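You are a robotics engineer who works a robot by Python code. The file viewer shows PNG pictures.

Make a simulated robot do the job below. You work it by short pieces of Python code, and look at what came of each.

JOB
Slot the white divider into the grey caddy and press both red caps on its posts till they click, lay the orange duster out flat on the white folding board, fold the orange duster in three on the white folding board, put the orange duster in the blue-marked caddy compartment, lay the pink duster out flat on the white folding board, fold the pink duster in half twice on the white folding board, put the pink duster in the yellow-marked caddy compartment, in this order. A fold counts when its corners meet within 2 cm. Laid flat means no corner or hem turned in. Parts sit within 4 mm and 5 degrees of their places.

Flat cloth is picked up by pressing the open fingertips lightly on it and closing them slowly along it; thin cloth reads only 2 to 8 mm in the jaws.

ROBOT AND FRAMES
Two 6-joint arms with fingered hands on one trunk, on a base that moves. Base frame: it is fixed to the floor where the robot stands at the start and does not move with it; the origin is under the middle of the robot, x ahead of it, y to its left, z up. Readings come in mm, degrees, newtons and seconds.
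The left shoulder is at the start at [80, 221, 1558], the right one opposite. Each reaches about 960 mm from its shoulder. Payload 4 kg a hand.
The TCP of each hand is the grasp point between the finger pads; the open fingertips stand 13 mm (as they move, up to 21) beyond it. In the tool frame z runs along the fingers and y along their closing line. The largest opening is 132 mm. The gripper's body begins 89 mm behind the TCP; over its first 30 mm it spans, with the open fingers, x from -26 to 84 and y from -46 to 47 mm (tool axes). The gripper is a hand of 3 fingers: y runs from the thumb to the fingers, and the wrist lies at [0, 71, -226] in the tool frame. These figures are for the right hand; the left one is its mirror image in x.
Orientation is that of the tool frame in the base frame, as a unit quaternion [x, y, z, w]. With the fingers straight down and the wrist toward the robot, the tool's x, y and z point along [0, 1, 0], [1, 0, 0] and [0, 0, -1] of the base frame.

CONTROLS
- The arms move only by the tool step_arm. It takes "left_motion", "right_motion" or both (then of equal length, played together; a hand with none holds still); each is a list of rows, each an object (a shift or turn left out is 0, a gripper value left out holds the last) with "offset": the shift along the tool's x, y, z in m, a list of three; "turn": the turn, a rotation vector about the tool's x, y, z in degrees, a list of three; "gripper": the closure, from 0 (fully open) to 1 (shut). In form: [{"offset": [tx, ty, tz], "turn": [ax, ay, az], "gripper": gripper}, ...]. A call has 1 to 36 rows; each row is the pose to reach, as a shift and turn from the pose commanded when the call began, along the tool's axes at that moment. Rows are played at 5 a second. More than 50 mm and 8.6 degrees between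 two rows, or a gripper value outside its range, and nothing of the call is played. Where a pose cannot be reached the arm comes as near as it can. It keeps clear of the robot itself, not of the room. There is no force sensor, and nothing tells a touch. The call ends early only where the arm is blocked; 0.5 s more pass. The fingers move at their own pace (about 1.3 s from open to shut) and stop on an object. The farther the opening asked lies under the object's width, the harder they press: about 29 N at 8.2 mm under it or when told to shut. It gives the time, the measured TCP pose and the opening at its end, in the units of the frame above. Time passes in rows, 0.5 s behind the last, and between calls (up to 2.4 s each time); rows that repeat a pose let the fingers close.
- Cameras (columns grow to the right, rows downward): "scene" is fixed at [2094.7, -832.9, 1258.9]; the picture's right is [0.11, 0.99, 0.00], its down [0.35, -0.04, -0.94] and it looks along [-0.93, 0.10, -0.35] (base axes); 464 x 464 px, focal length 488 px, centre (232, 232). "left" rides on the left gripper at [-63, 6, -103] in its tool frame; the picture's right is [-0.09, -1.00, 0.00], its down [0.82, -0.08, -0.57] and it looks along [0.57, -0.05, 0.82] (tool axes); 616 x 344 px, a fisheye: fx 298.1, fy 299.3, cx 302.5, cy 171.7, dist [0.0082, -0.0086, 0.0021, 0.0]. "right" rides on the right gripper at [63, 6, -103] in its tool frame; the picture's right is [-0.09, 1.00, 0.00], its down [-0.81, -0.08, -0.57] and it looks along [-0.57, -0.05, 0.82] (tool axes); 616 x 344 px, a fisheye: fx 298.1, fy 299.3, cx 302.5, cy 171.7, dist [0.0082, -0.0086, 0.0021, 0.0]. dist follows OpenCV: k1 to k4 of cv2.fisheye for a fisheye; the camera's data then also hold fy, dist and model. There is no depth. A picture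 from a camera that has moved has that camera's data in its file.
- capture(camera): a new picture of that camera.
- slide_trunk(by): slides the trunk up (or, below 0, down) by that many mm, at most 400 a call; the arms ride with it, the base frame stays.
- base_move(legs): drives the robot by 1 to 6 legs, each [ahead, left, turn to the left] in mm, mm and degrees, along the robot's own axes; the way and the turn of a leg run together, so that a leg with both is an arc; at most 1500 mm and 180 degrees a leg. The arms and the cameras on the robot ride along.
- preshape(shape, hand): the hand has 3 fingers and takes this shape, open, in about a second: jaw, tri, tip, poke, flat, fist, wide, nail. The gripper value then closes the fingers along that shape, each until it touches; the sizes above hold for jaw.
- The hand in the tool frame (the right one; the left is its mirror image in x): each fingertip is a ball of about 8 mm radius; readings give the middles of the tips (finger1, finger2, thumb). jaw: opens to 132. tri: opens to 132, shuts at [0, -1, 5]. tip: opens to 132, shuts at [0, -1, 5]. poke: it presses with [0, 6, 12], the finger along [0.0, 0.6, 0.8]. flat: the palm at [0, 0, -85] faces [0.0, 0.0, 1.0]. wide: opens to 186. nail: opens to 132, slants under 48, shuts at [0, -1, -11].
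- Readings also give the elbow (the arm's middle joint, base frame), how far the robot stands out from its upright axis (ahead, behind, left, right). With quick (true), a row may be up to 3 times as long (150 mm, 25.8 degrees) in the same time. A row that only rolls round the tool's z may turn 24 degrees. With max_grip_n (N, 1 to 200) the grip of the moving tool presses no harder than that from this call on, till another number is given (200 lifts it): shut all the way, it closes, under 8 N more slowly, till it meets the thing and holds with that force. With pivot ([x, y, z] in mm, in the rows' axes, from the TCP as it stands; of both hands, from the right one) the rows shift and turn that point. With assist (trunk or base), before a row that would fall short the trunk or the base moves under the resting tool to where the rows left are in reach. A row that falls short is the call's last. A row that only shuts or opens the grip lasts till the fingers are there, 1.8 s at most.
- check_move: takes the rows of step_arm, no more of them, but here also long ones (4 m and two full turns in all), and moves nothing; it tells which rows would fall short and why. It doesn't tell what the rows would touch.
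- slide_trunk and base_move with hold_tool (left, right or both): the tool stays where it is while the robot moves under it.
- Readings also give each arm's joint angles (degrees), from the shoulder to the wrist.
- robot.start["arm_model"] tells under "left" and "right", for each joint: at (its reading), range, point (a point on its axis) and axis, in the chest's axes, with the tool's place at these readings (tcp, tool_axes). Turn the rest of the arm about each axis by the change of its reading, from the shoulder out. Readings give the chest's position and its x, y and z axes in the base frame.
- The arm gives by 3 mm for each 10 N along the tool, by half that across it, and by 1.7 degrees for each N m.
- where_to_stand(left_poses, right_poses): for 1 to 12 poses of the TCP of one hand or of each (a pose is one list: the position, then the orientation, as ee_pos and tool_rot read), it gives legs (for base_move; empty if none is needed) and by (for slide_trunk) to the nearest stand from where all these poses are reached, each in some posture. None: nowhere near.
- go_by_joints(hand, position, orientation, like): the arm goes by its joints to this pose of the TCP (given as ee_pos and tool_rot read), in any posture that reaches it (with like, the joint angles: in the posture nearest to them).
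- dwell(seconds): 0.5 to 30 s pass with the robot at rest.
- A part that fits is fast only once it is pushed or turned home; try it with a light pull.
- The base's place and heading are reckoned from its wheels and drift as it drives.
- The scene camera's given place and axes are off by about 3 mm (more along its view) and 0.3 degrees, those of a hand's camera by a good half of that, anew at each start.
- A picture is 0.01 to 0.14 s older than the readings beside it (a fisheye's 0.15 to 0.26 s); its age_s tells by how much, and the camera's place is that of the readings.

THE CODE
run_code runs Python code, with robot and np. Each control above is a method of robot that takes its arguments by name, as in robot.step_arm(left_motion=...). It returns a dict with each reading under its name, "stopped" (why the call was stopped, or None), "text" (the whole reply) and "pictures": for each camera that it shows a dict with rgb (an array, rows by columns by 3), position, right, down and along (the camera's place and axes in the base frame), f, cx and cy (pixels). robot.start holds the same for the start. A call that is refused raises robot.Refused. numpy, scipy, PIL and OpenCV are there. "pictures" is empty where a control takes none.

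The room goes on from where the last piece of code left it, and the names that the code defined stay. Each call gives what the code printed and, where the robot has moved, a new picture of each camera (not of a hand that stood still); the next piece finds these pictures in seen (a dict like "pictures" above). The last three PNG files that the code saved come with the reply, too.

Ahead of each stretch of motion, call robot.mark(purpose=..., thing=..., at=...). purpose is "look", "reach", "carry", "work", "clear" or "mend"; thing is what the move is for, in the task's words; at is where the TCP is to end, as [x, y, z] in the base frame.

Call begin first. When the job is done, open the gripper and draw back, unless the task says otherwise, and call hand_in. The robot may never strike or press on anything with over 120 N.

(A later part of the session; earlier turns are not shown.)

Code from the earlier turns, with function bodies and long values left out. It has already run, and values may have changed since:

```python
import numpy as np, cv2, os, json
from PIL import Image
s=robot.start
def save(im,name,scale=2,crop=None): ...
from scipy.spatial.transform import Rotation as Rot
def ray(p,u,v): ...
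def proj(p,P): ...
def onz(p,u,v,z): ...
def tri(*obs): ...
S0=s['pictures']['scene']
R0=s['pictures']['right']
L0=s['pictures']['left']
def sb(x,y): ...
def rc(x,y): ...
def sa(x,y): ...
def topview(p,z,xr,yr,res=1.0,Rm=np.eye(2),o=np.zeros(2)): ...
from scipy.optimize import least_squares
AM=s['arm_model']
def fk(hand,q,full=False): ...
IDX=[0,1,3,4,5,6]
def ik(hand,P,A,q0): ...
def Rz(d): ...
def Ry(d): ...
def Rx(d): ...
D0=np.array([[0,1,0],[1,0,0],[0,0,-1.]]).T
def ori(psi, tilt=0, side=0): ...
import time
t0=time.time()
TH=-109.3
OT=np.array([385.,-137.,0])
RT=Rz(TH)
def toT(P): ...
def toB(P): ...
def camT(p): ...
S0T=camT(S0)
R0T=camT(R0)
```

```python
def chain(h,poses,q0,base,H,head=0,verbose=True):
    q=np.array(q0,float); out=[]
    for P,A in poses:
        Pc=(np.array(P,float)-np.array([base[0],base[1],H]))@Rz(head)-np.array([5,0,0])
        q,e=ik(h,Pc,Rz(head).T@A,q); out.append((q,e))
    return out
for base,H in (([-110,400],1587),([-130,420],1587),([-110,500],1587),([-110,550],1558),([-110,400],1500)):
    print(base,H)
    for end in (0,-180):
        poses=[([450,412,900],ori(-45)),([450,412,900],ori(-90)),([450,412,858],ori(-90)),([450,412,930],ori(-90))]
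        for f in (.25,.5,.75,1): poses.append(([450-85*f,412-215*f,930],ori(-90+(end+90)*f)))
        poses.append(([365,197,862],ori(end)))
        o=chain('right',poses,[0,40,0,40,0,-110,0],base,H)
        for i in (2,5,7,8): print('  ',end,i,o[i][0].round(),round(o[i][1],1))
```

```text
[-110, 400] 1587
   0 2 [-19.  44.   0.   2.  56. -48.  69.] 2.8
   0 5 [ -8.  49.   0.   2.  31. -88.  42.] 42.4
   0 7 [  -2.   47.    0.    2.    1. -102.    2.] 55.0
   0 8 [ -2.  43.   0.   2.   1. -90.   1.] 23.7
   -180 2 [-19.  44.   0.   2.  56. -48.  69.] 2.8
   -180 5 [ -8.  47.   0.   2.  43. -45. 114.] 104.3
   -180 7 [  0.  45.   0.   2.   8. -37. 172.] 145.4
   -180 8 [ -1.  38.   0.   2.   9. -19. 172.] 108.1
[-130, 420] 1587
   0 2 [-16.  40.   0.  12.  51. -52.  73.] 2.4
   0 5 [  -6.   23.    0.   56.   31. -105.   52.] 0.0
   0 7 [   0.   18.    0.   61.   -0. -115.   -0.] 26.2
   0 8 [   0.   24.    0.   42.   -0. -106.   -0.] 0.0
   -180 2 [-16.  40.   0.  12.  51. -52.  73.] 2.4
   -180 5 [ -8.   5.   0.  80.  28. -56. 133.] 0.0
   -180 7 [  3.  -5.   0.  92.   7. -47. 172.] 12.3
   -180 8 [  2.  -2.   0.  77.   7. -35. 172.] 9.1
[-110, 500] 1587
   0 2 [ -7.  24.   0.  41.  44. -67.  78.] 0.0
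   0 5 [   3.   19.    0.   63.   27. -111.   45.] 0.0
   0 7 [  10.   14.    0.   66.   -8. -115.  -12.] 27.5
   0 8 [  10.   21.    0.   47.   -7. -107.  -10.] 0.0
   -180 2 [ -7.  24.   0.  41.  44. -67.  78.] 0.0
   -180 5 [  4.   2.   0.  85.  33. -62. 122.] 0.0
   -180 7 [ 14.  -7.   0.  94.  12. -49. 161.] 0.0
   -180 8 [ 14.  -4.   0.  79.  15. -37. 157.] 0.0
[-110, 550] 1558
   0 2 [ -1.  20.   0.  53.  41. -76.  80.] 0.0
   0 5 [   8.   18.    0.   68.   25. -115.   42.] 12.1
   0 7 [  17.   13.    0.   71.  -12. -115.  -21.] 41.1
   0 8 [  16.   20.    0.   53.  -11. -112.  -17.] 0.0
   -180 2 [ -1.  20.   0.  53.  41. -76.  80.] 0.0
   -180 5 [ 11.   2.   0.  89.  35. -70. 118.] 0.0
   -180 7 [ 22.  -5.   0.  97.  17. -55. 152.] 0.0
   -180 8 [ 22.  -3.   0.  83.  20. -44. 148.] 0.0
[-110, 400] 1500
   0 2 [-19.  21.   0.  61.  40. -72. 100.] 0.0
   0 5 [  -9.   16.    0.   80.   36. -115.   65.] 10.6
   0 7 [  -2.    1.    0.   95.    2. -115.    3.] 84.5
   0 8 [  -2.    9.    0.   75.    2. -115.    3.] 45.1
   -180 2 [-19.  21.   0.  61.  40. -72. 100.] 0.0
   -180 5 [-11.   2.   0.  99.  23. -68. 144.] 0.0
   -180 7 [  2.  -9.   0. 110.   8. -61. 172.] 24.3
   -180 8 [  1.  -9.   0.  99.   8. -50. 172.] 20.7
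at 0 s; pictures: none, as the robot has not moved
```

```python
def twist(dx,dy,dth):
    th=np.radians(dth)
    if abs(th)<1e-6: return [dx,dy,0]
    V=np.array([[np.sin(th),-(1-np.cos(th))],[1-np.cos(th),np.sin(th)]])/th
    v=np.linalg.solve(V,[dx,dy]); return [float(v[0]),float(v[1]),float(dth)]
def untw(l,f=1):
    th=np.radians(l[2]*f)
    V=np.array([[np.sin(th),-(1-np.cos(th))],[1-np.cos(th),np.sin(th)]])/th if abs(th)>1e-9 else np.eye(2)
    return V@(np.array(l[:2])*f),l[2]*f
ST=dict(s)
def upd(r):
    ST.update({k:v for k,v in r.items() if k!='pictures'}); 
    if r.get('stopped'): print('STOPPED',r['stopped'])
    return r
def legto(w,u,head=0):
    x,y,h=ST['robot x, y, heading']; B=toB([w,u,0])
    d=(B-np.array([x,y,0]))@Rz(h)
    dth=(TH+head-h+180)%360-180
    return twist(d[0],d[1],dth)
leg=legto(-320,500); print(leg)
legp=toB([33,47,0])[:2]
for f in np.linspace(0,1,11):
    d,h=untw(leg,f); rel=(legp-d)@Rz(h)[:2,:2]
    qd=np.abs(rel)-np.array([290,265])+90
    print(round(f,1),toT([*d,0])[:2],round(np.linalg.norm(np.maximum(qd,0))-90-25))
robot.mark(purpose='reach',thing='white divider',at=toB([450,412,858]).tolist())
r=upd(robot.base_move(legs=[[v*0.35 for v in leg]]))
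print(r['text']); print(untw(leg,.35))
P1=r['pictures']
```

```text
[649.3866066419654, 921.208021224901, -109.1]
0.0 [  -2.1 -408.6] 104
0.1 [-106.9 -367.7] 76
0.2 [-202.1 -307.7] 55
0.3 [-284.2 -230.7] 44
0.4 [-350.2 -139.6] 46
0.5 [-397.8  -37.6] 59
0.6 [-425.2   71.6] 81
0.7 [-431.5  183.9] 109
0.8 [-416.4  295.4] 141
0.9 [-380.5  402.1] 173
1.0 [-325.1  500. ] 205
clock: 3.1
left_ee_pos: [717.8, -176.6, 984.6]
left_tool_rot: [0.902, 0.432, 0.0, -0.002]
left_width: 131.8
left_shape: jaw
left_fingertips: [[-11.9, 73.4, 4.8], [12.6, 73.8, 5.4], [-0.2, -75.3, 3.7]]
left_joint angles: [-27.1, 45.1, 0.0, 33.2, 18.6, -113.8, 29.1]
left_elbow: [637.8, 82.1, 1320.6]
right_ee_pos: [645.1, -323.2, 941.8]
right_tool_rot: [0.902, 0.431, 0.0, -0.002]
right_width: 131.9
right_shape: jaw
right_fingertips: [[11.4, 73.6, 5.7], [-12.2, 73.5, 5.1], [0.2, -75.7, 4.1]]
right_joint angles: [0.0, 38.9, 0.0, 37.1, 0.0, -115.9, 0.0]
right_elbow: [444.8, -162.6, 1292.5]
trunk travel left (down, up): [-811.0, 29.0]
robot x, y, heading: [320.6, 226.3, -38.9]
stands out: [727.0, 290.0, 317.0, 293.0]
chest position: [321.3, 222.2, 1557.6]
chest axes: [[0.778, -0.6282, -0.0042], [0.6282, 0.778, 0.0003], [0.0031, -0.0029, 1.0]]
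(array([314.4, 226.1]), -38.184999999999995)
at 3 s; pictures: scene, right, left
```

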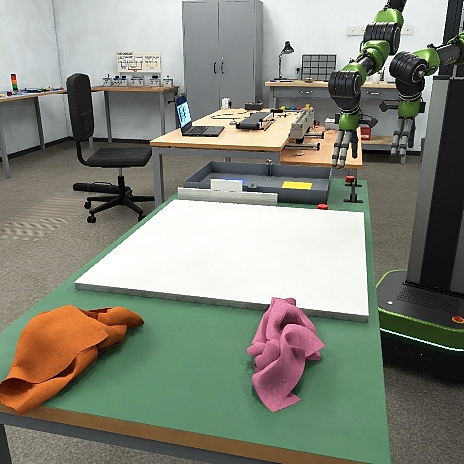

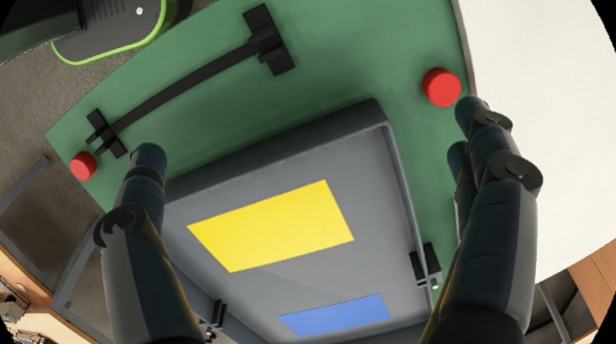

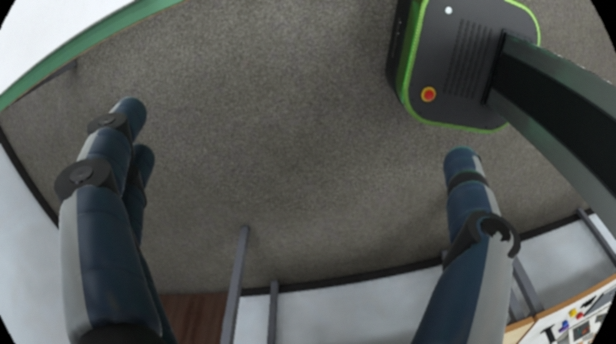

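```python
leg=legto(-260,520); print(leg)
x,y,h0=ST['robot x, y, heading']
for f in np.linspace(0,1,6):
    d,h=untw(leg,f); d=Rz(h0)[:2,:2]@d+[x,y]; rel=(legp-d)@Rz(h+h0)[:2,:2]
    qd=np.abs(rel)-np.array([290,265])+90
    print(round(f,1),toT([*d,0])[:2],round(np.linalg.norm(np.maximum(qd,0))-90-25))
r=upd(robot.base_move(legs=[leg]))
def state():
    x,y,h=ST['robot x, y, heading']
    print('t',ST['clock'],'base',toT([x,y,0])[:2],round(h-TH,1),'H',ST['chest position'][2])
    for hd in('left','right'):
        P,A=meas(hd); 
        print(hd,P,'y',A[:,1].round(2).tolist(),'z',A[:,2].round(3).tolist(),'psi %.1f'%np.degrees(np.arctan2(A[1,1],A[0,1])),'w',ST[hd+'_width'],ST[hd+'_joint angles'])
def meas(hd):
    return toT(ST[hd+'_ee_pos']), RT.T@Rot.from_quat(ST[hd+'_tool_rot']).as_matrix()
state()
P2=r['pictures']
save(P2['right']['rgb'],'a.png',2.5);save(P2['left']['rgb'],'b.png',2.5)
```

```text
[484.22121810039033, 572.5366237905442, -70.4]
0.0 [-321.6 -180.9] 42
0.2 [-380.4  -43.3] 43
0.4 [-403.9  104.4] 67
0.6 [-390.8  253.4] 106
0.8 [-341.9  394.8] 151
1.0 [-260.  520.] 197
t 7.7 base [-264.2  524.9] -0.9 H 1556.8
left [302.  455.4 985.2] y [1.0, -0.01, -0.0] z [-0.005, 0.003, -1.0] psi -0.6 w 131.8 [-27.0, 45.1, 0.0, 33.2, 18.5, -113.9, 29.1]
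right [335.5 296.3 942.1] y [1.0, -0.01, -0.0] z [-0.002, 0.002, -1.0] psi -0.7 w 131.9 [0.0, 38.9, 0.0, 37.1, 0.0, -115.9, 0.0]
Traceback (most recent call last):
  File "code9", line 19, in <module>
    save(P2['right']['rgb'],'a.png',2.5);save(P2['left']['rgb'],'b.png',2.5)
         ~~^^^^^^^^^
KeyError: 'right'
at 8 s; pictures: scene, right, left
```

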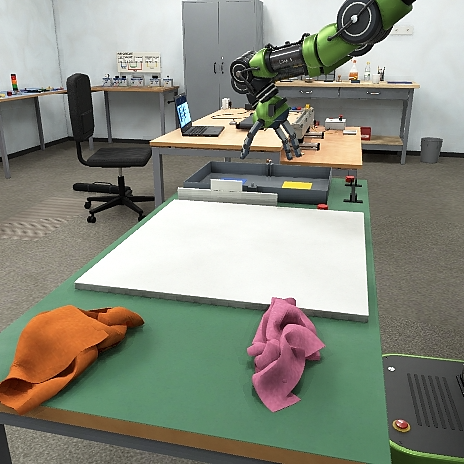

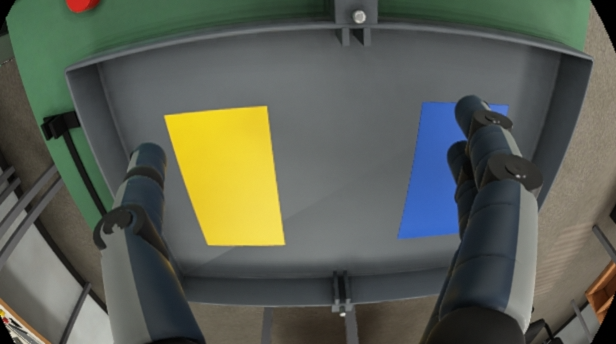

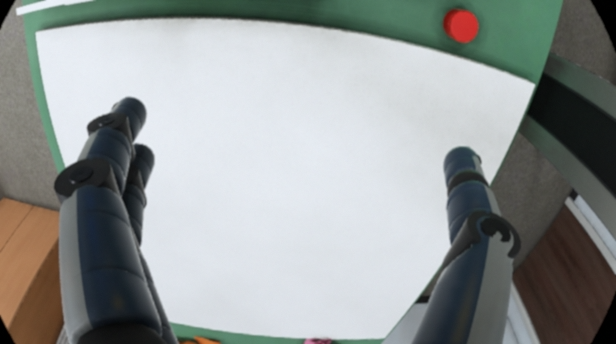

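```python
P2={k:camT(v) for k,v in seen.items()}
save(P2['right']['rgb'],'a.png',2.5);save(P2['right']['rgb'],'b.png',10,(310,0,400,60));save(P2['right']['rgb'],'c.png',10,(300,260,390,344))
print(P2['right']['position'],P2['left']['position'])
```

```text
[ 340.8  359.2 1044.7] [ 305.4  392.9 1087.3]
at 8 s; pictures: a.png, b.png, c.png
```

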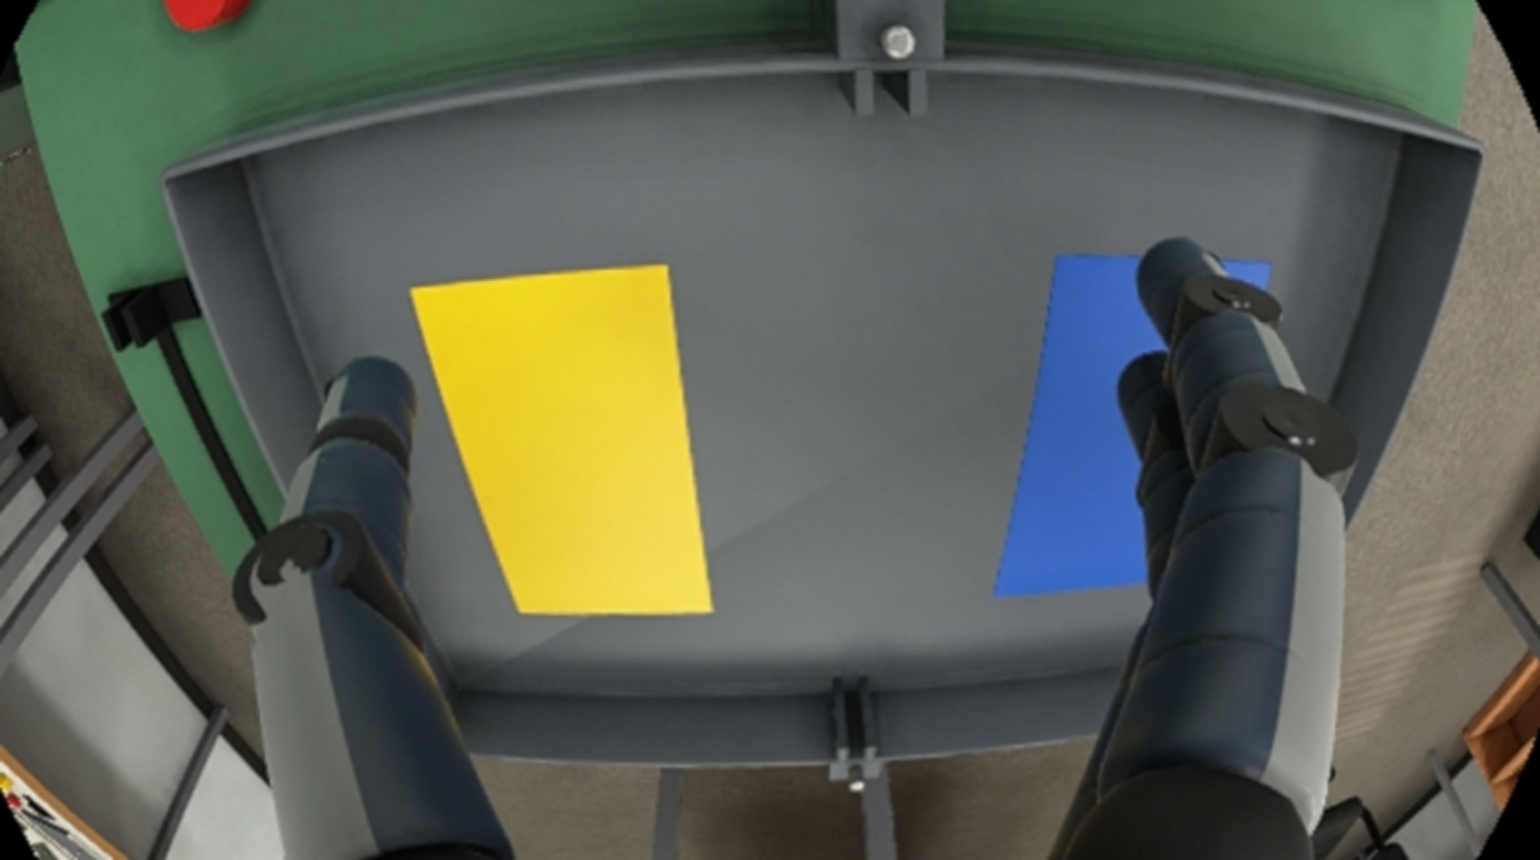

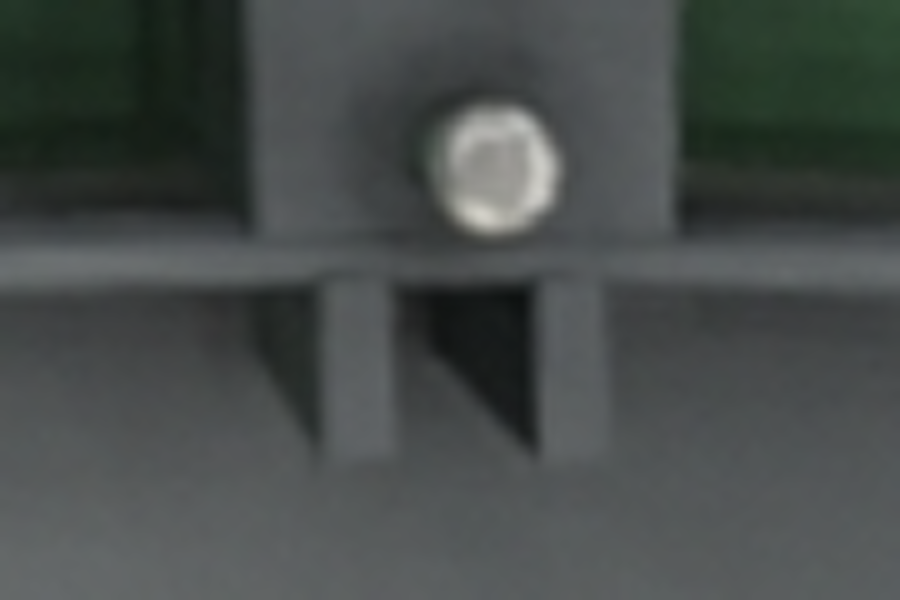

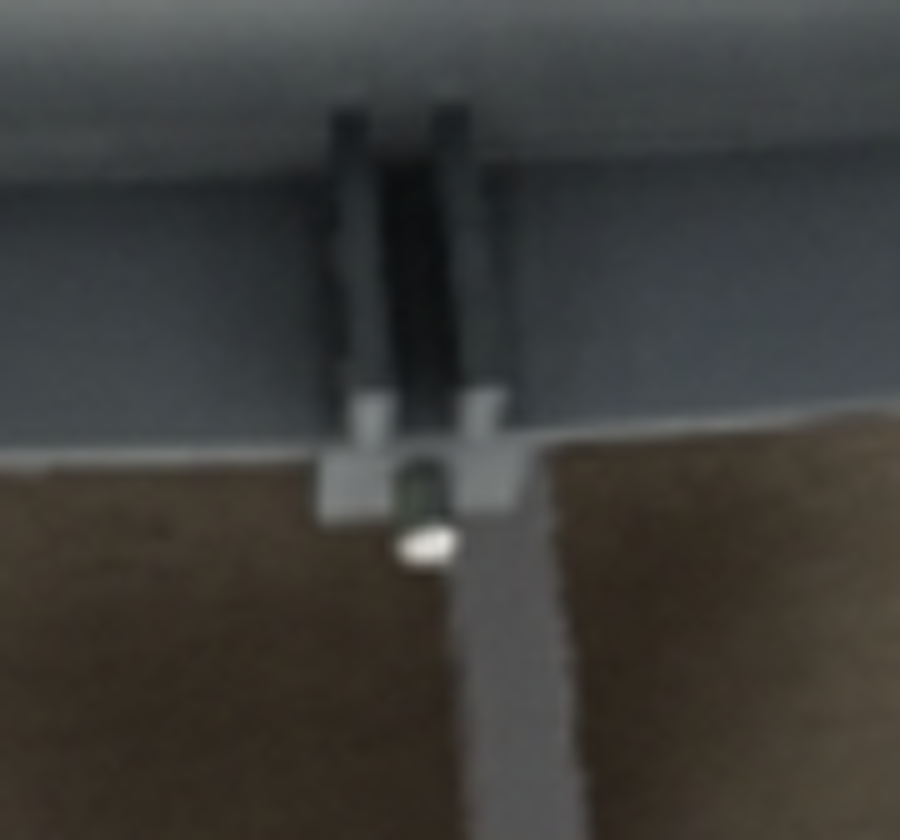

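```python
r=upd(robot.base_move(legs=[[150,0,0]]))
state()
def cap(*cs):
    out={}
    for c in cs:
        r=robot.capture(camera=c); out[c]=camT(r['pictures'][c])
    return out
P3=cap('right','left','scene')
save(P3['right']['rgb'],'a.png',2.5);save(P3['left']['rgb'],'b.png',2.5)
```

```text
t 10.2 base [-113.2  521.2] -0.5 H 1559.5
left [449.3 455.  984.7] y [1.0, -0.01, -0.0] z [-0.002, 0.002, -1.0] psi -0.5 w 131.8 [-27.1, 45.0, 0.0, 33.4, 18.5, -113.9, 29.1]
right [482.7 295.1 942.2] y [1.0, -0.01, -0.0] z [-0.0, 0.002, -1.0] psi -0.6 w 131.9 [0.0, 38.7, 0.0, 37.3, 0.0, -116.0, 0.0]
at 10 s; pictures: scene, right, left, a.png, b.png
```

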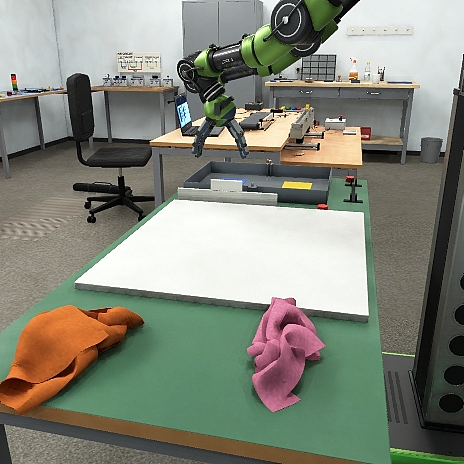

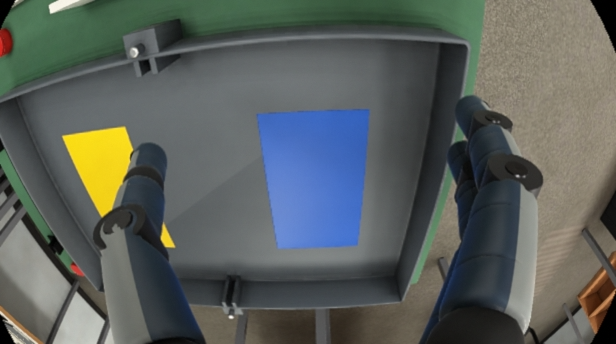

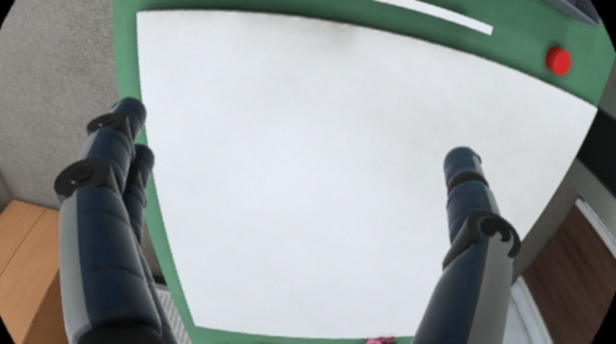

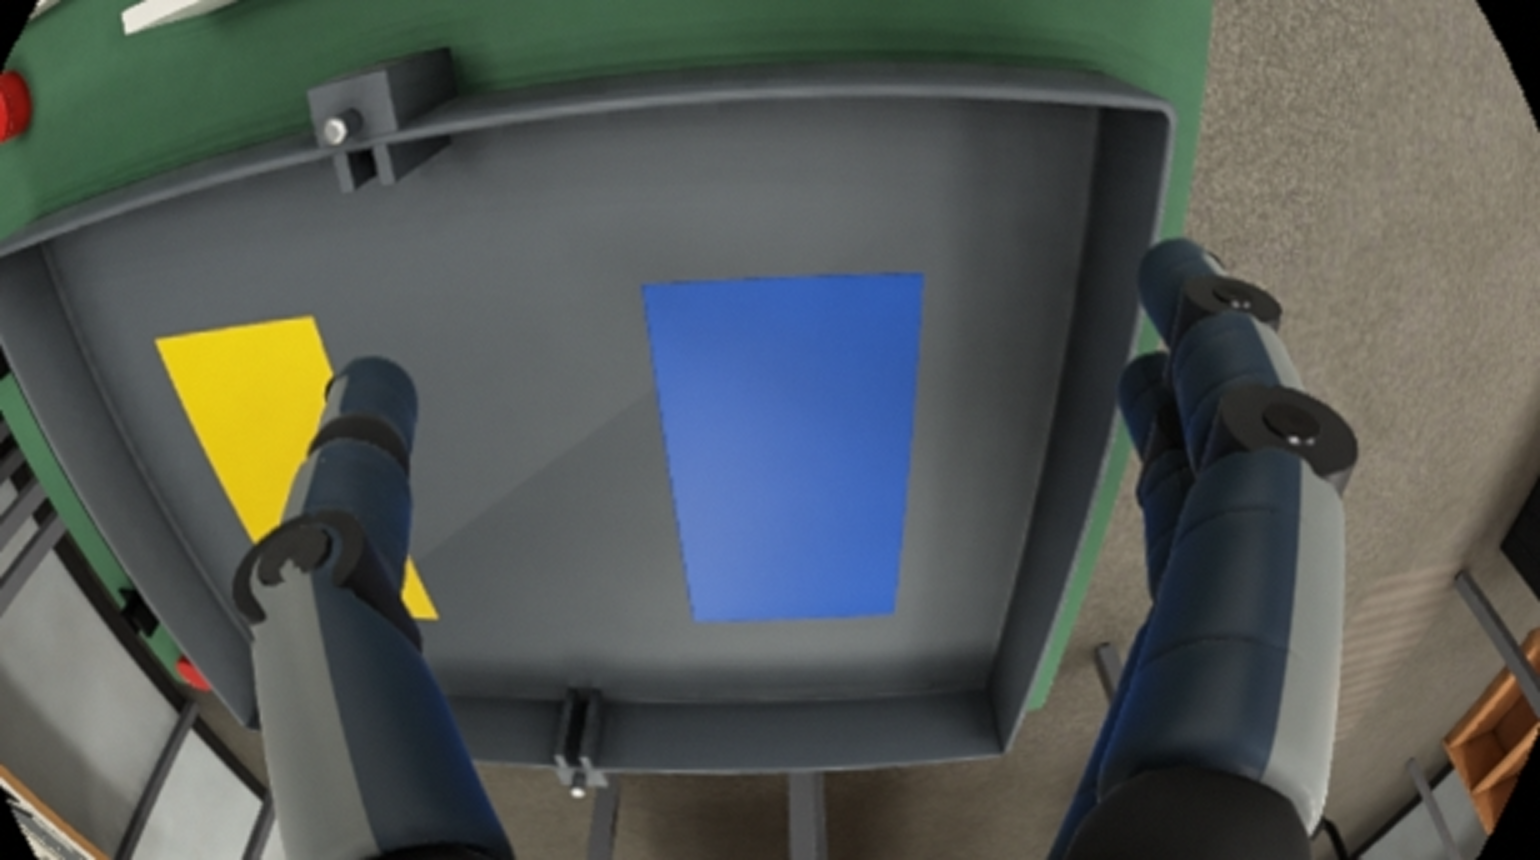

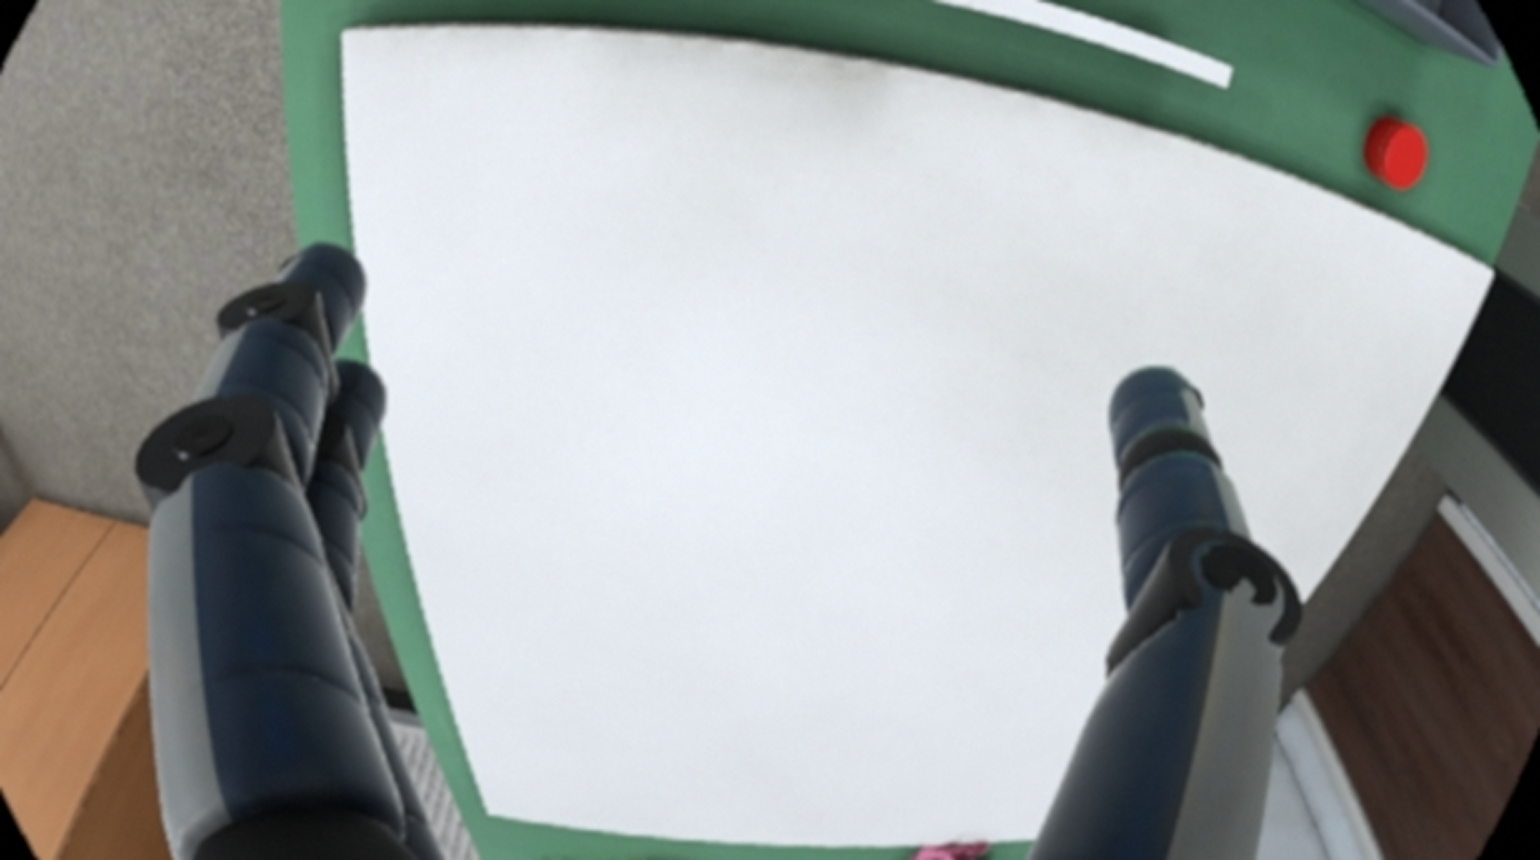

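```python
def T2(a,b,h='right'): return tri((P2[h],*rc(*a)),(P3[h],*rc(*b)))
print('post2',T2((898,42),(335,130)))
print('post1',T2((857,786),(578,792)))
print('rib',T2((856,114),(342,193)),T2((927,114),(395,181)))
print('yel',T2((411,289),(155,339)),T2((668,265),(315,316)),T2((713,612),(438,619)))
print('blue',T2((1056,256),(642,285)),T2((1271,263),(923,274)),T2((995,598),(695,622)))
print('corner',T2((1482,146),(1172,105)))
print('board',tri((P2['left'],36.5,32),(P3['left'],*rc(342,31))),tri((P2['left'],535,84),(P3['left'],*rc(1495,271))),)
print('cap2',tri((P2['left'],462,25.5),(P3['left'],*rc(1402,155))))
print('divend',tri((P3['right'],*rc(124,22)),(P3['left'],*rc(1230,78))))
def grid(im,name,crop,scale,step=10):
    x0,y0,x1,y1=crop
    o=cv2.resize(im[y0:y1,x0:x1],None,fx=scale,fy=scale,interpolation=cv2.INTER_CUBIC).copy()
    for x in range((x0//step+1)*step,x1,step):
        X=int((x-x0+.5)*scale); cv2.line(o,(X,0),(X,8),(255,255,0),1); cv2.putText(o,str(x),(X-12,20),0,.4,(255,255,0),1)
    for y in range((y0//step+1)*step,y1,step):
        Y=int((y-y0+.5)*scale); cv2.line(o,(0,Y),(8,Y),(255,255,0),1); cv2.putText(o,str(y),(10,Y+4),0,.4,(255,255,0),1)
    Image.fromarray(o).save(name)
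grid(P2['left']['rgb'],'a.png',(0,0,120,50),10)
grid(P3['left']['rgb'],'b.png',(360,0,616,120),6)
grid(P3['scene']['rgb'],'c.png',(170,150,340,220),9)
for z in (840,):
    for (x,y) in ((1233,67),(1227,89),(1040,0),(940,0)): print(onz(P3['left'],*rc(x,y),z))
```

```text
post2 (array([371.9, 339. , 862.4]), [0.4, 0.4])
post1 (array([354.8,   5.3, 861.9]), [0.3, 0.3])
rib (array([361.8, 319.4, 852.2]), [0.6, 0.6]) (array([380.4, 318.7, 852.1]), [0.3, 0.3])
yel (array([201.3, 269.6, 806.8]), [0.0, 0.0]) (array([299.3, 263.6, 805.1]), [0.3, 0.3]) (array([290.6,  88.5, 807.2]), [0.3, 0.3])
blue (array([436.6, 257.1, 807.7]), [0.2, 0.2]) (array([534.4, 252.1, 807.7]), [0.5, 0.5]) (array([428.3,  82.3, 808.4]), [0.0, 0.0])
corner (array([600. , 320.6, 851.2]), [0.6, 0.6])
board (array([611.2, 412.3, 814.9]), [1.0, 1.0]) (array([ 40.9, 437.7, 824.5]), [0.2, 0.2])
cap2 (array([155.2, 401.2, 822.6]), [0.3, 0.3])
divend (array([282. , 397.3, 841.3]), [1.2, 1.2])
[280.  391.9 840. ]
[280.4 400.8 840. ]
[361.  387.8 840. ]
[394.7 394.5 840. ]
at 10 s; pictures: a.png, b.png, c.png
```

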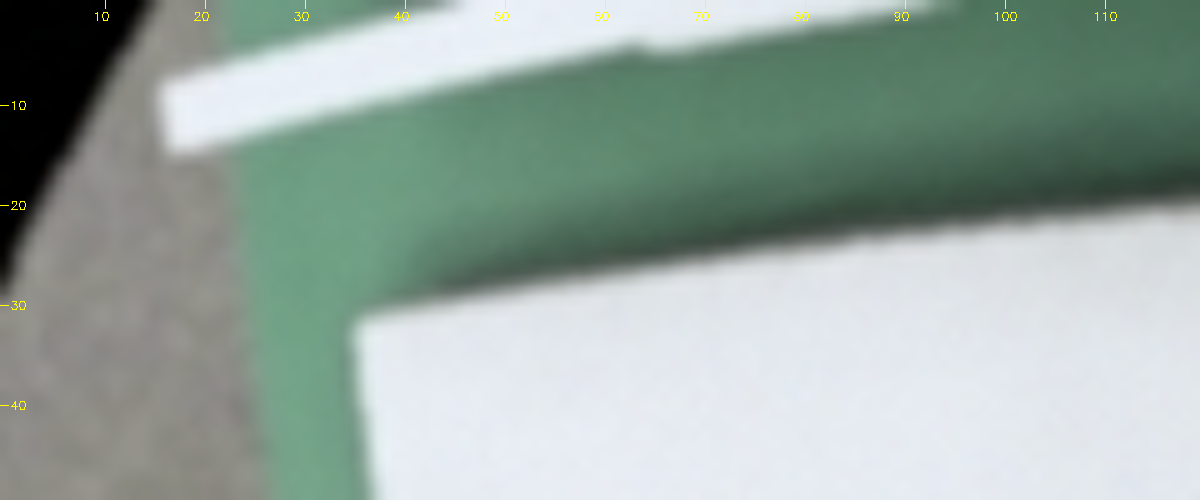

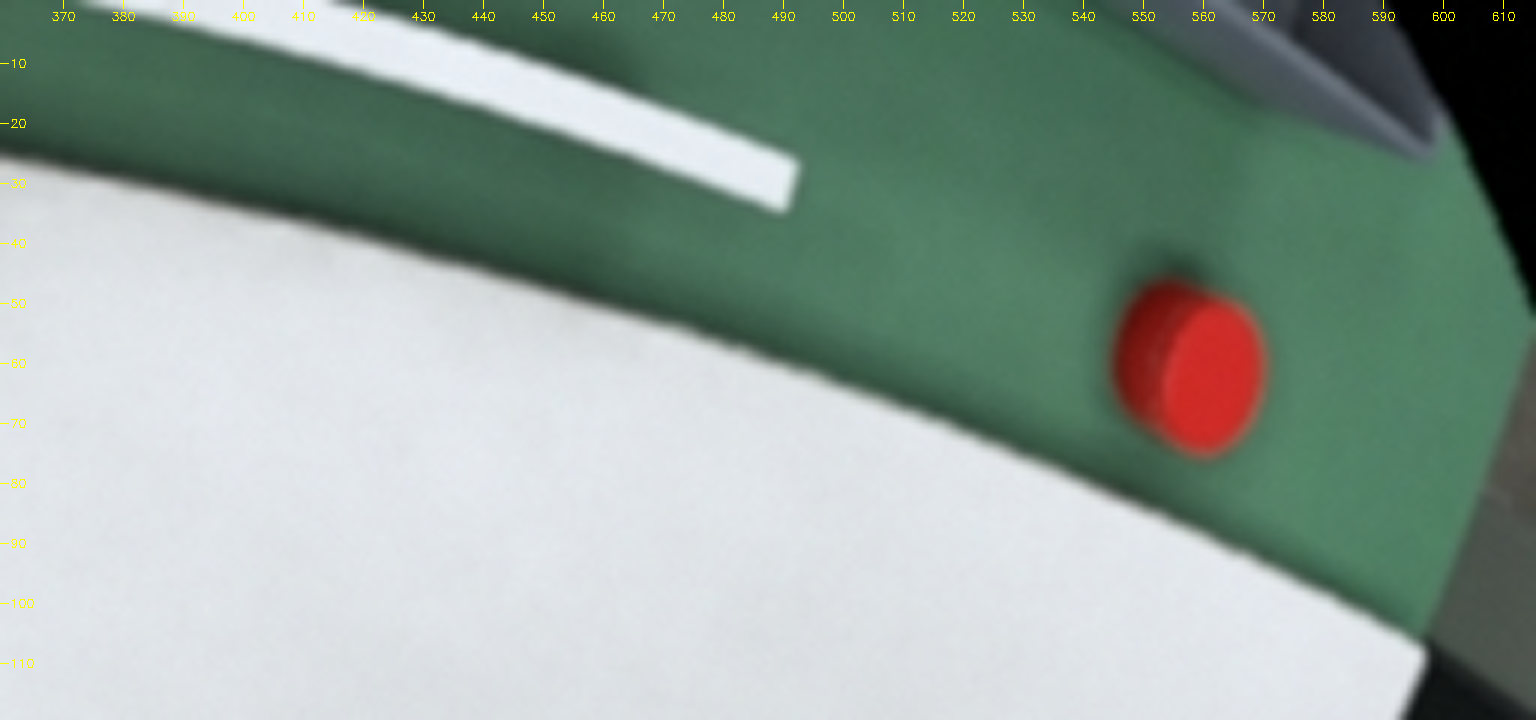

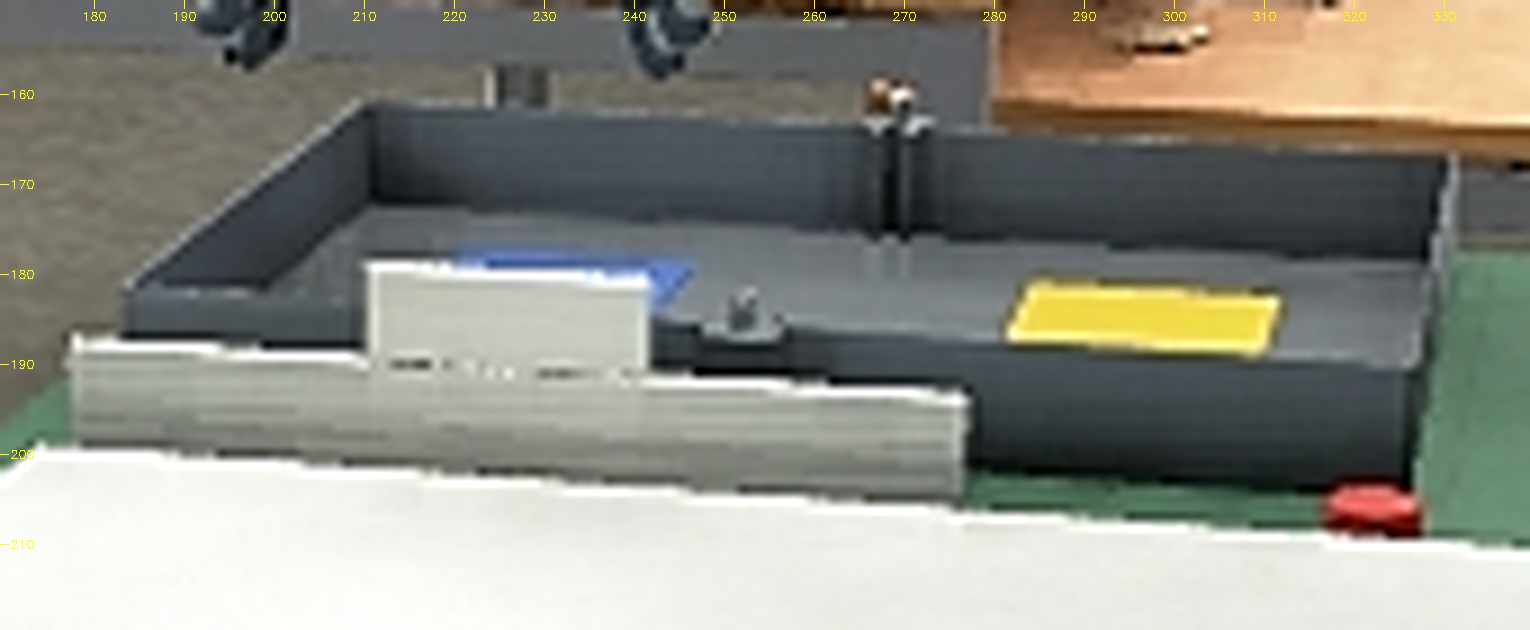

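```python
from scipy.spatial.transform import Slerp
from scipy.ndimage import gaussian_filter1d
print('far end',onz(P2['left'],16.2,11.5,841),'tab',onz(P2['left'],64,4.5,875),'near',onz(P3['left'],491.8,30.5,841))
CMD={}; GR={'left':0.,'right':0.}
def gw(w): return float(np.clip(1-w/132.,0,1))
def dense(P0,A0,g0,wps,v,wv,blend):
    Ps=[np.array(P0,float)];Qs=[Rot.from_matrix(A0).as_quat()];Gs=[g0]
    P,A,g=np.array(P0,float),A0,g0
    for wp in wps:
        P1=np.array(wp['p'],float) if 'p' in wp else P
        A1=wp.get('A',A); g1=wp.get('g',g)
        ang=np.degrees(Rot.from_matrix(A1@A.T).magnitude())
        n=max(np.linalg.norm(P1-P)/wp.get('v',v),ang/wp.get('wv',wv),abs(g1-g)/wp.get('gv',.16),wp.get('n',0),.1)
        m=max(1,int(np.ceil(n*10)))
        sl=Slerp([0,1],Rot.from_matrix([A,A1]))
        for t in np.arange(1,m+1)/m:
            Ps.append(P+(P1-P)*t); q=sl(t).as_quat(); Qs.append(q if q@Qs[-1]>0 else -q); Gs.append(g+(g1-g)*t)
        P,A,g=P1,A1,g1
    X=np.c_[np.array(Ps),np.array(Qs),Gs]
    if blend>0:
        k=int(blend*10*1.5); X=np.r_[np.repeat(X[:1],k,0),X,np.repeat(X[-1:],k,0)]
        Y=gaussian_filter1d(X,blend*10,axis=0,mode='nearest',truncate=1.5); Y[0]=X[0];Y[-1]=X[-1]; X=Y
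    return X
def sample(X,n):
    idx=np.linspace(0,len(X)-1,n+1)[1:]
    Y=np.stack([np.interp(idx,np.arange(len(X)),X[:,j]) for j in range(8)],1)
    return [(y[:3],Rot.from_quat(y[3:7]).as_matrix(),float(np.clip(y[7],0,1))) for y in Y]
def torows(P0,A0,tr):
    return [dict(offset=((P-P0)@A0/1000).tolist(),turn=np.degrees(Rot.from_matrix(A0.T@A).as_rotvec()).tolist(),gripper=g) for P,A,g in tr]
def plan(left=None,right=None,v=45,wv=8,blend=.7,free=True):
    X={};B={}
    for h,w in(('left',left),('right',right)):
        if w is None: continue
        fr=free if isinstance(free,bool) else h in free
        B[h]=meas(h) if (fr or h not in CMD) else CMD[h]
        X[h]=dense(*B[h],GR[h],w,v,wv,blend)
    n=max(1,int(np.ceil(max(len(x)-1 for x in X.values())/10)))
    return B,{h:sample(x,n) for h,x in X.items()}
def ikcheck(TR,B=None,dH=0,step=3):
    C=toT(ST['chest position'])+[0,0,dH]; CA=RT.T@np.array(ST['chest axes']).T
    for h,tr in TR.items():
        q=np.array(ST[h+'_joint angles']); out=[]
        for i in sorted(set(list(range(step-1,len(tr),step))+[len(tr)-1])):
            P,A,g=tr[i]; q,e=ik(h,(P-C)@CA,CA.T@A,q)
            if e>1: out.append((i,round(e),q.round().tolist()))
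        print(h,len(tr),'rows; end q',q.round(),'short:',out)
def play(B,TR,**kw):
    n=len(next(iter(TR.values()))); B=dict(B); i=0
    nch=int(np.ceil(n/36)); sz=int(np.ceil(n/nch))
    while i<n:
        a={h+'_motion':torows(*B[h],tr[i:i+sz]) for h,tr in TR.items()}
        r=upd(robot.step_arm(**a,**kw))
        for h,tr in TR.items():
            P,A,g=tr[min(i+sz,n)-1]; B[h]=(P,A); CMD[h]=(P,A); GR[h]=g
        i+=sz
        if r.get('stopped'): 
            print(r['text'][:600]); break
    for h in TR:
        P,A=meas(h); print(' ',h,'at',P,'err',P-CMD[h][0],'rot',np.degrees(Rot.from_matrix(A@CMD[h][1].T).as_rotvec()),'w',ST[h+'_width'],'H',ST['chest position'][2],'t',ST['clock'])
    return r
def move(left=None,right=None,v=45,wv=8,blend=.7,free=True,**kw):
    B,TR=plan(left,right,v,wv,blend,free); return play(B,TR,**kw)
def chk(left=None,right=None,v=45,wv=8,blend=.7,free=True):
    B,TR=plan(left,right,v,wv,blend,free); ikcheck(TR)
    n=len(next(iter(TR.values()))); idx=np.unique(np.linspace(0,n-1,min(n,30)).round().astype(int))
    r=robot.check_move(**{h+'_motion':torows(*B[h],[tr[i] for i in idx]) for h,tr in TR.items()}); print(r['text'][:700])
def mark(p,t,at): robot.mark(purpose=p,thing=t,at=[float(x) for x in toB(at)])
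L=[dict(p=[260,600,960],A=ori(90),g=gw(70))]
Rr=[dict(p=[435,389,925],A=ori(-92.5),g=gw(50))]
chk(L,Rr)
```

```text
far end [614.8 381.7 841. ] tab [502.5 390.7 875. ] near [280.9 395.9 841. ]
left 14 rows; end q [-13. -12.   0. 109.  39. -86. 105.] short: [(2, 6, [-25.0, 34.0, 0.0, 52.0, 27.0, -115.0, 45.0])]
right 14 rows; end q [ -3.  14.   0.  73.  40. -85.  92.] short: []
left hand would fall short: row 2, 3, 4, 5, 6, 7, 8, 9 (row 2: joint 5 at its end (1 is at the shoulder); short by 9.0 mm and 3.0 degrees; another posture of the arm reaches the last pose; with assist the robot looks for a place from which the rows are in reach)
left fingertips at the last pose, as now bent (base frame): [[933.0, -616.0, 957.0], [941.0, -593.0, 957.0], [796.0, -555.0, 958.0]]
right fingertips at the last pose, as now bent (base frame): [[535.0, -658.0, 921.0], [544.0, -636.0, 921.0], [678.0, -702.0, 922.0]]
at 10 s; pictures: scene
```

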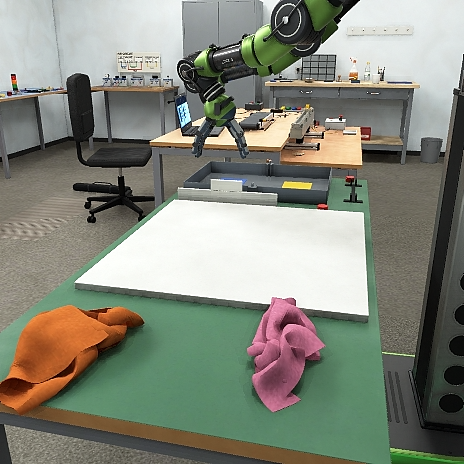

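```python
L=[dict(p=[400,530,975],A=ori(30,14)),dict(p=[230,580,950],A=ori(100),g=gw(70))]
Rr=[dict(p=[475,315,945],A=ori(-40,5),g=gw(90)),dict(p=[447,389,935],A=ori(-92.5),g=gw(50))]
B,TR=plan(L,Rr); ikcheck(TR,step=1)
mark('reach','white divider',[447,389,865])
r=play(B,TR)
P4=cap('right','left')
state()
save(P4['right']['rgb'],'a.png',2.5)
```

```text
left 16 rows; end q [-20. -18.   0. 111.  35. -74. 117.] short: [(2, 2, [-26.0, 30.0, 0.0, 59.0, 22.0, -115.0, 44.0])]
right 16 rows; end q [ -3.  16.   0.  72.  40. -86.  92.] short: []
  left at [444.3 463.9 982.5] err [ 214.3 -116.1   32.5] rot [  2.   -0.7 -96.6] w 131.8 H 1558.6 t 11.2
  right at [483.5 296.7 940.3] err [ 36.5 -92.3   5.3] rot [-0.6 -0.  86. ] w 125.6 H 1558.6 t 11.2
t 11.2 base [-113.3  521.2] -0.5 H 1558.6
left [444.3 463.9 982.5] y [1.0, 0.06, 0.03] z [0.03, 0.012, -0.999] psi 3.4 w 131.8 [-26.5, 39.4, 0.0, 43.6, 20.0, -115.7, 34.3]
right [483.5 296.7 940.3] y [0.99, -0.11, 0.01] z [0.007, -0.007, -1.0] psi -6.5 w 125.6 [0.3, 38.0, 0.0, 38.6, 3.7, -115.8, 6.1]
at 11 s; pictures: scene, right, left, a.png
```

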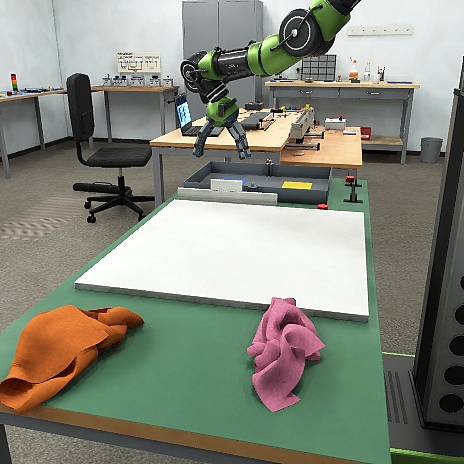

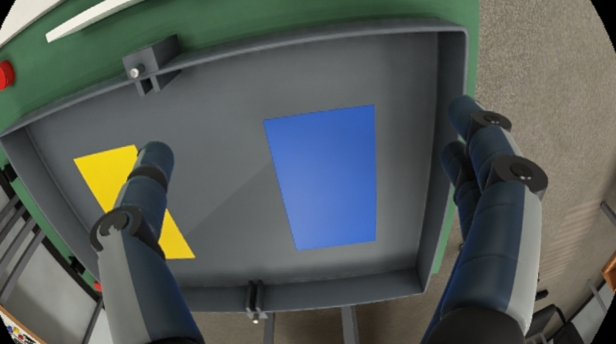

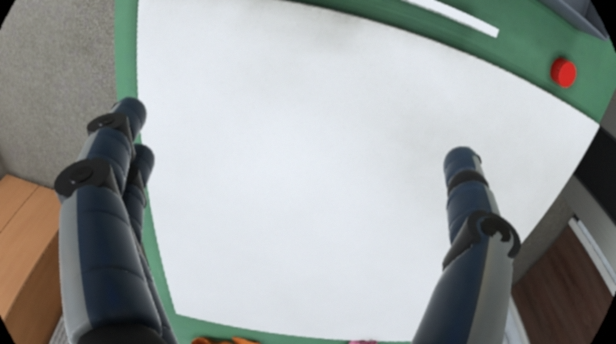

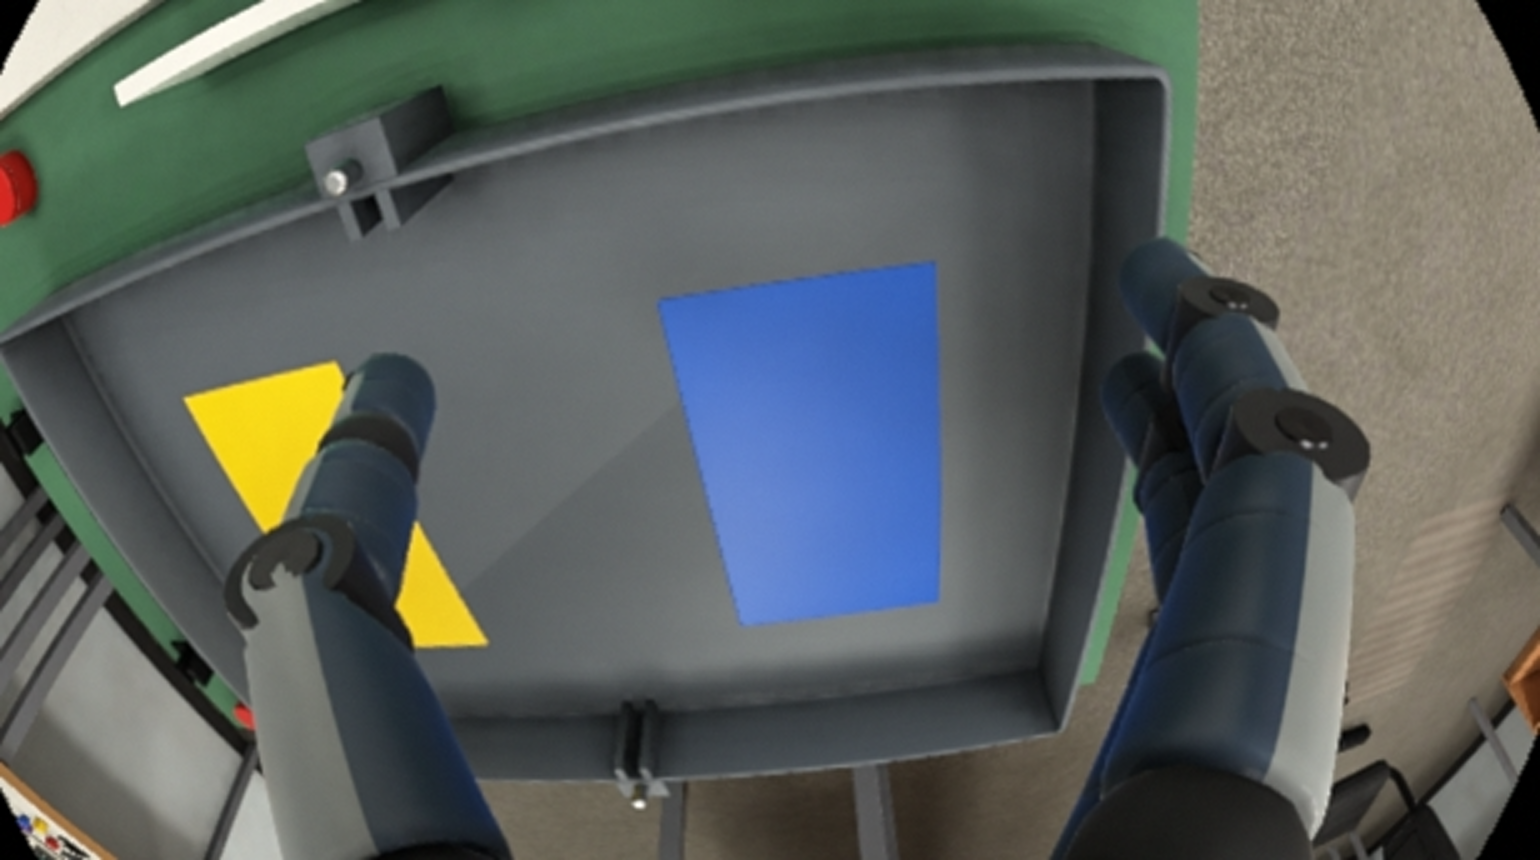

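```python
print(r['text']); print(r.keys())
GR['right']=gw(125.6); GR['left']=0
def chk(left=None,right=None,v=45,wv=8,blend=.7,free=True,ik_=True):
    B,TR=plan(left,right,v,wv,blend,free)
    if ik_: ikcheck(TR,step=2)
    n=len(next(iter(TR.values()))); idx=np.unique(np.linspace(0,n-1,min(n,36)).round().astype(int))
    r=robot.check_move(**{h+'_motion':torows(*B[h],[tr[i] for i in idx]) for h,tr in TR.items()})
    t=[l for l in r['text'].split('\n') if 'fingertips' not in l]; print('CHECK',' | '.join(t)[:700]); return 'would fall short' not in r['text']
L=[dict(p=[430,520,970],A=ori(25,18)),dict(p=[330,570,950],A=ori(70,10)),dict(p=[230,580,950],A=ori(100),g=gw(70))]
Rr=[dict(p=[482,315,942],A=ori(-40,10),g=gw(90)),dict(p=[447,389,935],A=ori(-92.5),g=gw(50))]
chk(L,Rr)
```

```text
clock: 11.2
left_ee_pos: [676.0, -709.7, 982.5]
left_tool_rot: [0.99, -0.138, 0.003, 0.016]
left_width: 131.8
left_shape: jaw
left_fingertips: [[-11.9, 73.4, 4.8], [12.6, 73.8, 5.4], [-0.2, -75.3, 3.7]]
left_joint angles: [-26.5, 39.4, 0.0, 43.6, 20.0, -115.7, 34.3]
left_elbow: [902.5, -536.3, 1296.4]
left hand out of reach, approached as far as the arm can: row 2 (row 2: joint 5 at its end (1 is at the shoulder); short by 9.0 mm and 3.0 degrees)
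right_ee_pos: [505.2, -691.4, 940.3]
right_tool_rot: [0.975, -0.223, -0.004, 0.003]
right_width: 125.6
right_shape: jaw
right_fingertips: [[11.9, 71.7, 4.5], [-11.9, 71.2, 4.8], [0.7, -71.9, 4.1]]
right_joint angles: [0.3, 38.0, 0.0, 38.6, 3.7, -115.8, 6.1]
right_elbow: [589.6, -446.7, 1286.1]
left joints allow a turn about the tool's z of: [0.0, -140.0]
right joints allow a turn about the tool's z of: [160.0, 0.0]
trunk travel left (down, up): [-811.0, 29.0]
robot x, y, heading: [914.4, -202.3, -109.8]
stands out: [725.0, 290.0, 315.0, 295.0]
chest position: [911.3, -206.7, 1558.6]
chest axes: [[-0.3399, -0.9404, -0.0038], [0.9404, -0.3399, 0.001], [-0.0023, -0.0032, 1.0]]
dict_keys(['stopped', 'text', 'clock', 'left_ee_pos', 'left_tool_rot', 'left_width', 'left_shape', 'left_fingertips', 'left_joint angles', 'left_elbow', 'left hand out of reach, approached as far as the arm can', 'right_ee_pos', 'right_tool_rot', 'right_width', 'right_shape', 'right_fingertips', 'right_joint angles', 'right_elbow', "left joints allow a turn about the tool's z of", "right joints allow a turn about the tool's z of", 'trunk travel left (down, up)', 'robot x, y, heading', 'stands out', 'chest position', 'chest axes', 'pictures'])
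left 16 rows; end q [-20. -18.   0. 112.  35. -74. 116.] short: []
right 16 rows; end q [ -3.  16.   0.  72.  40. -86.  93.] short: []
CHECK every row is in reach
at 11 s; pictures: scene
```

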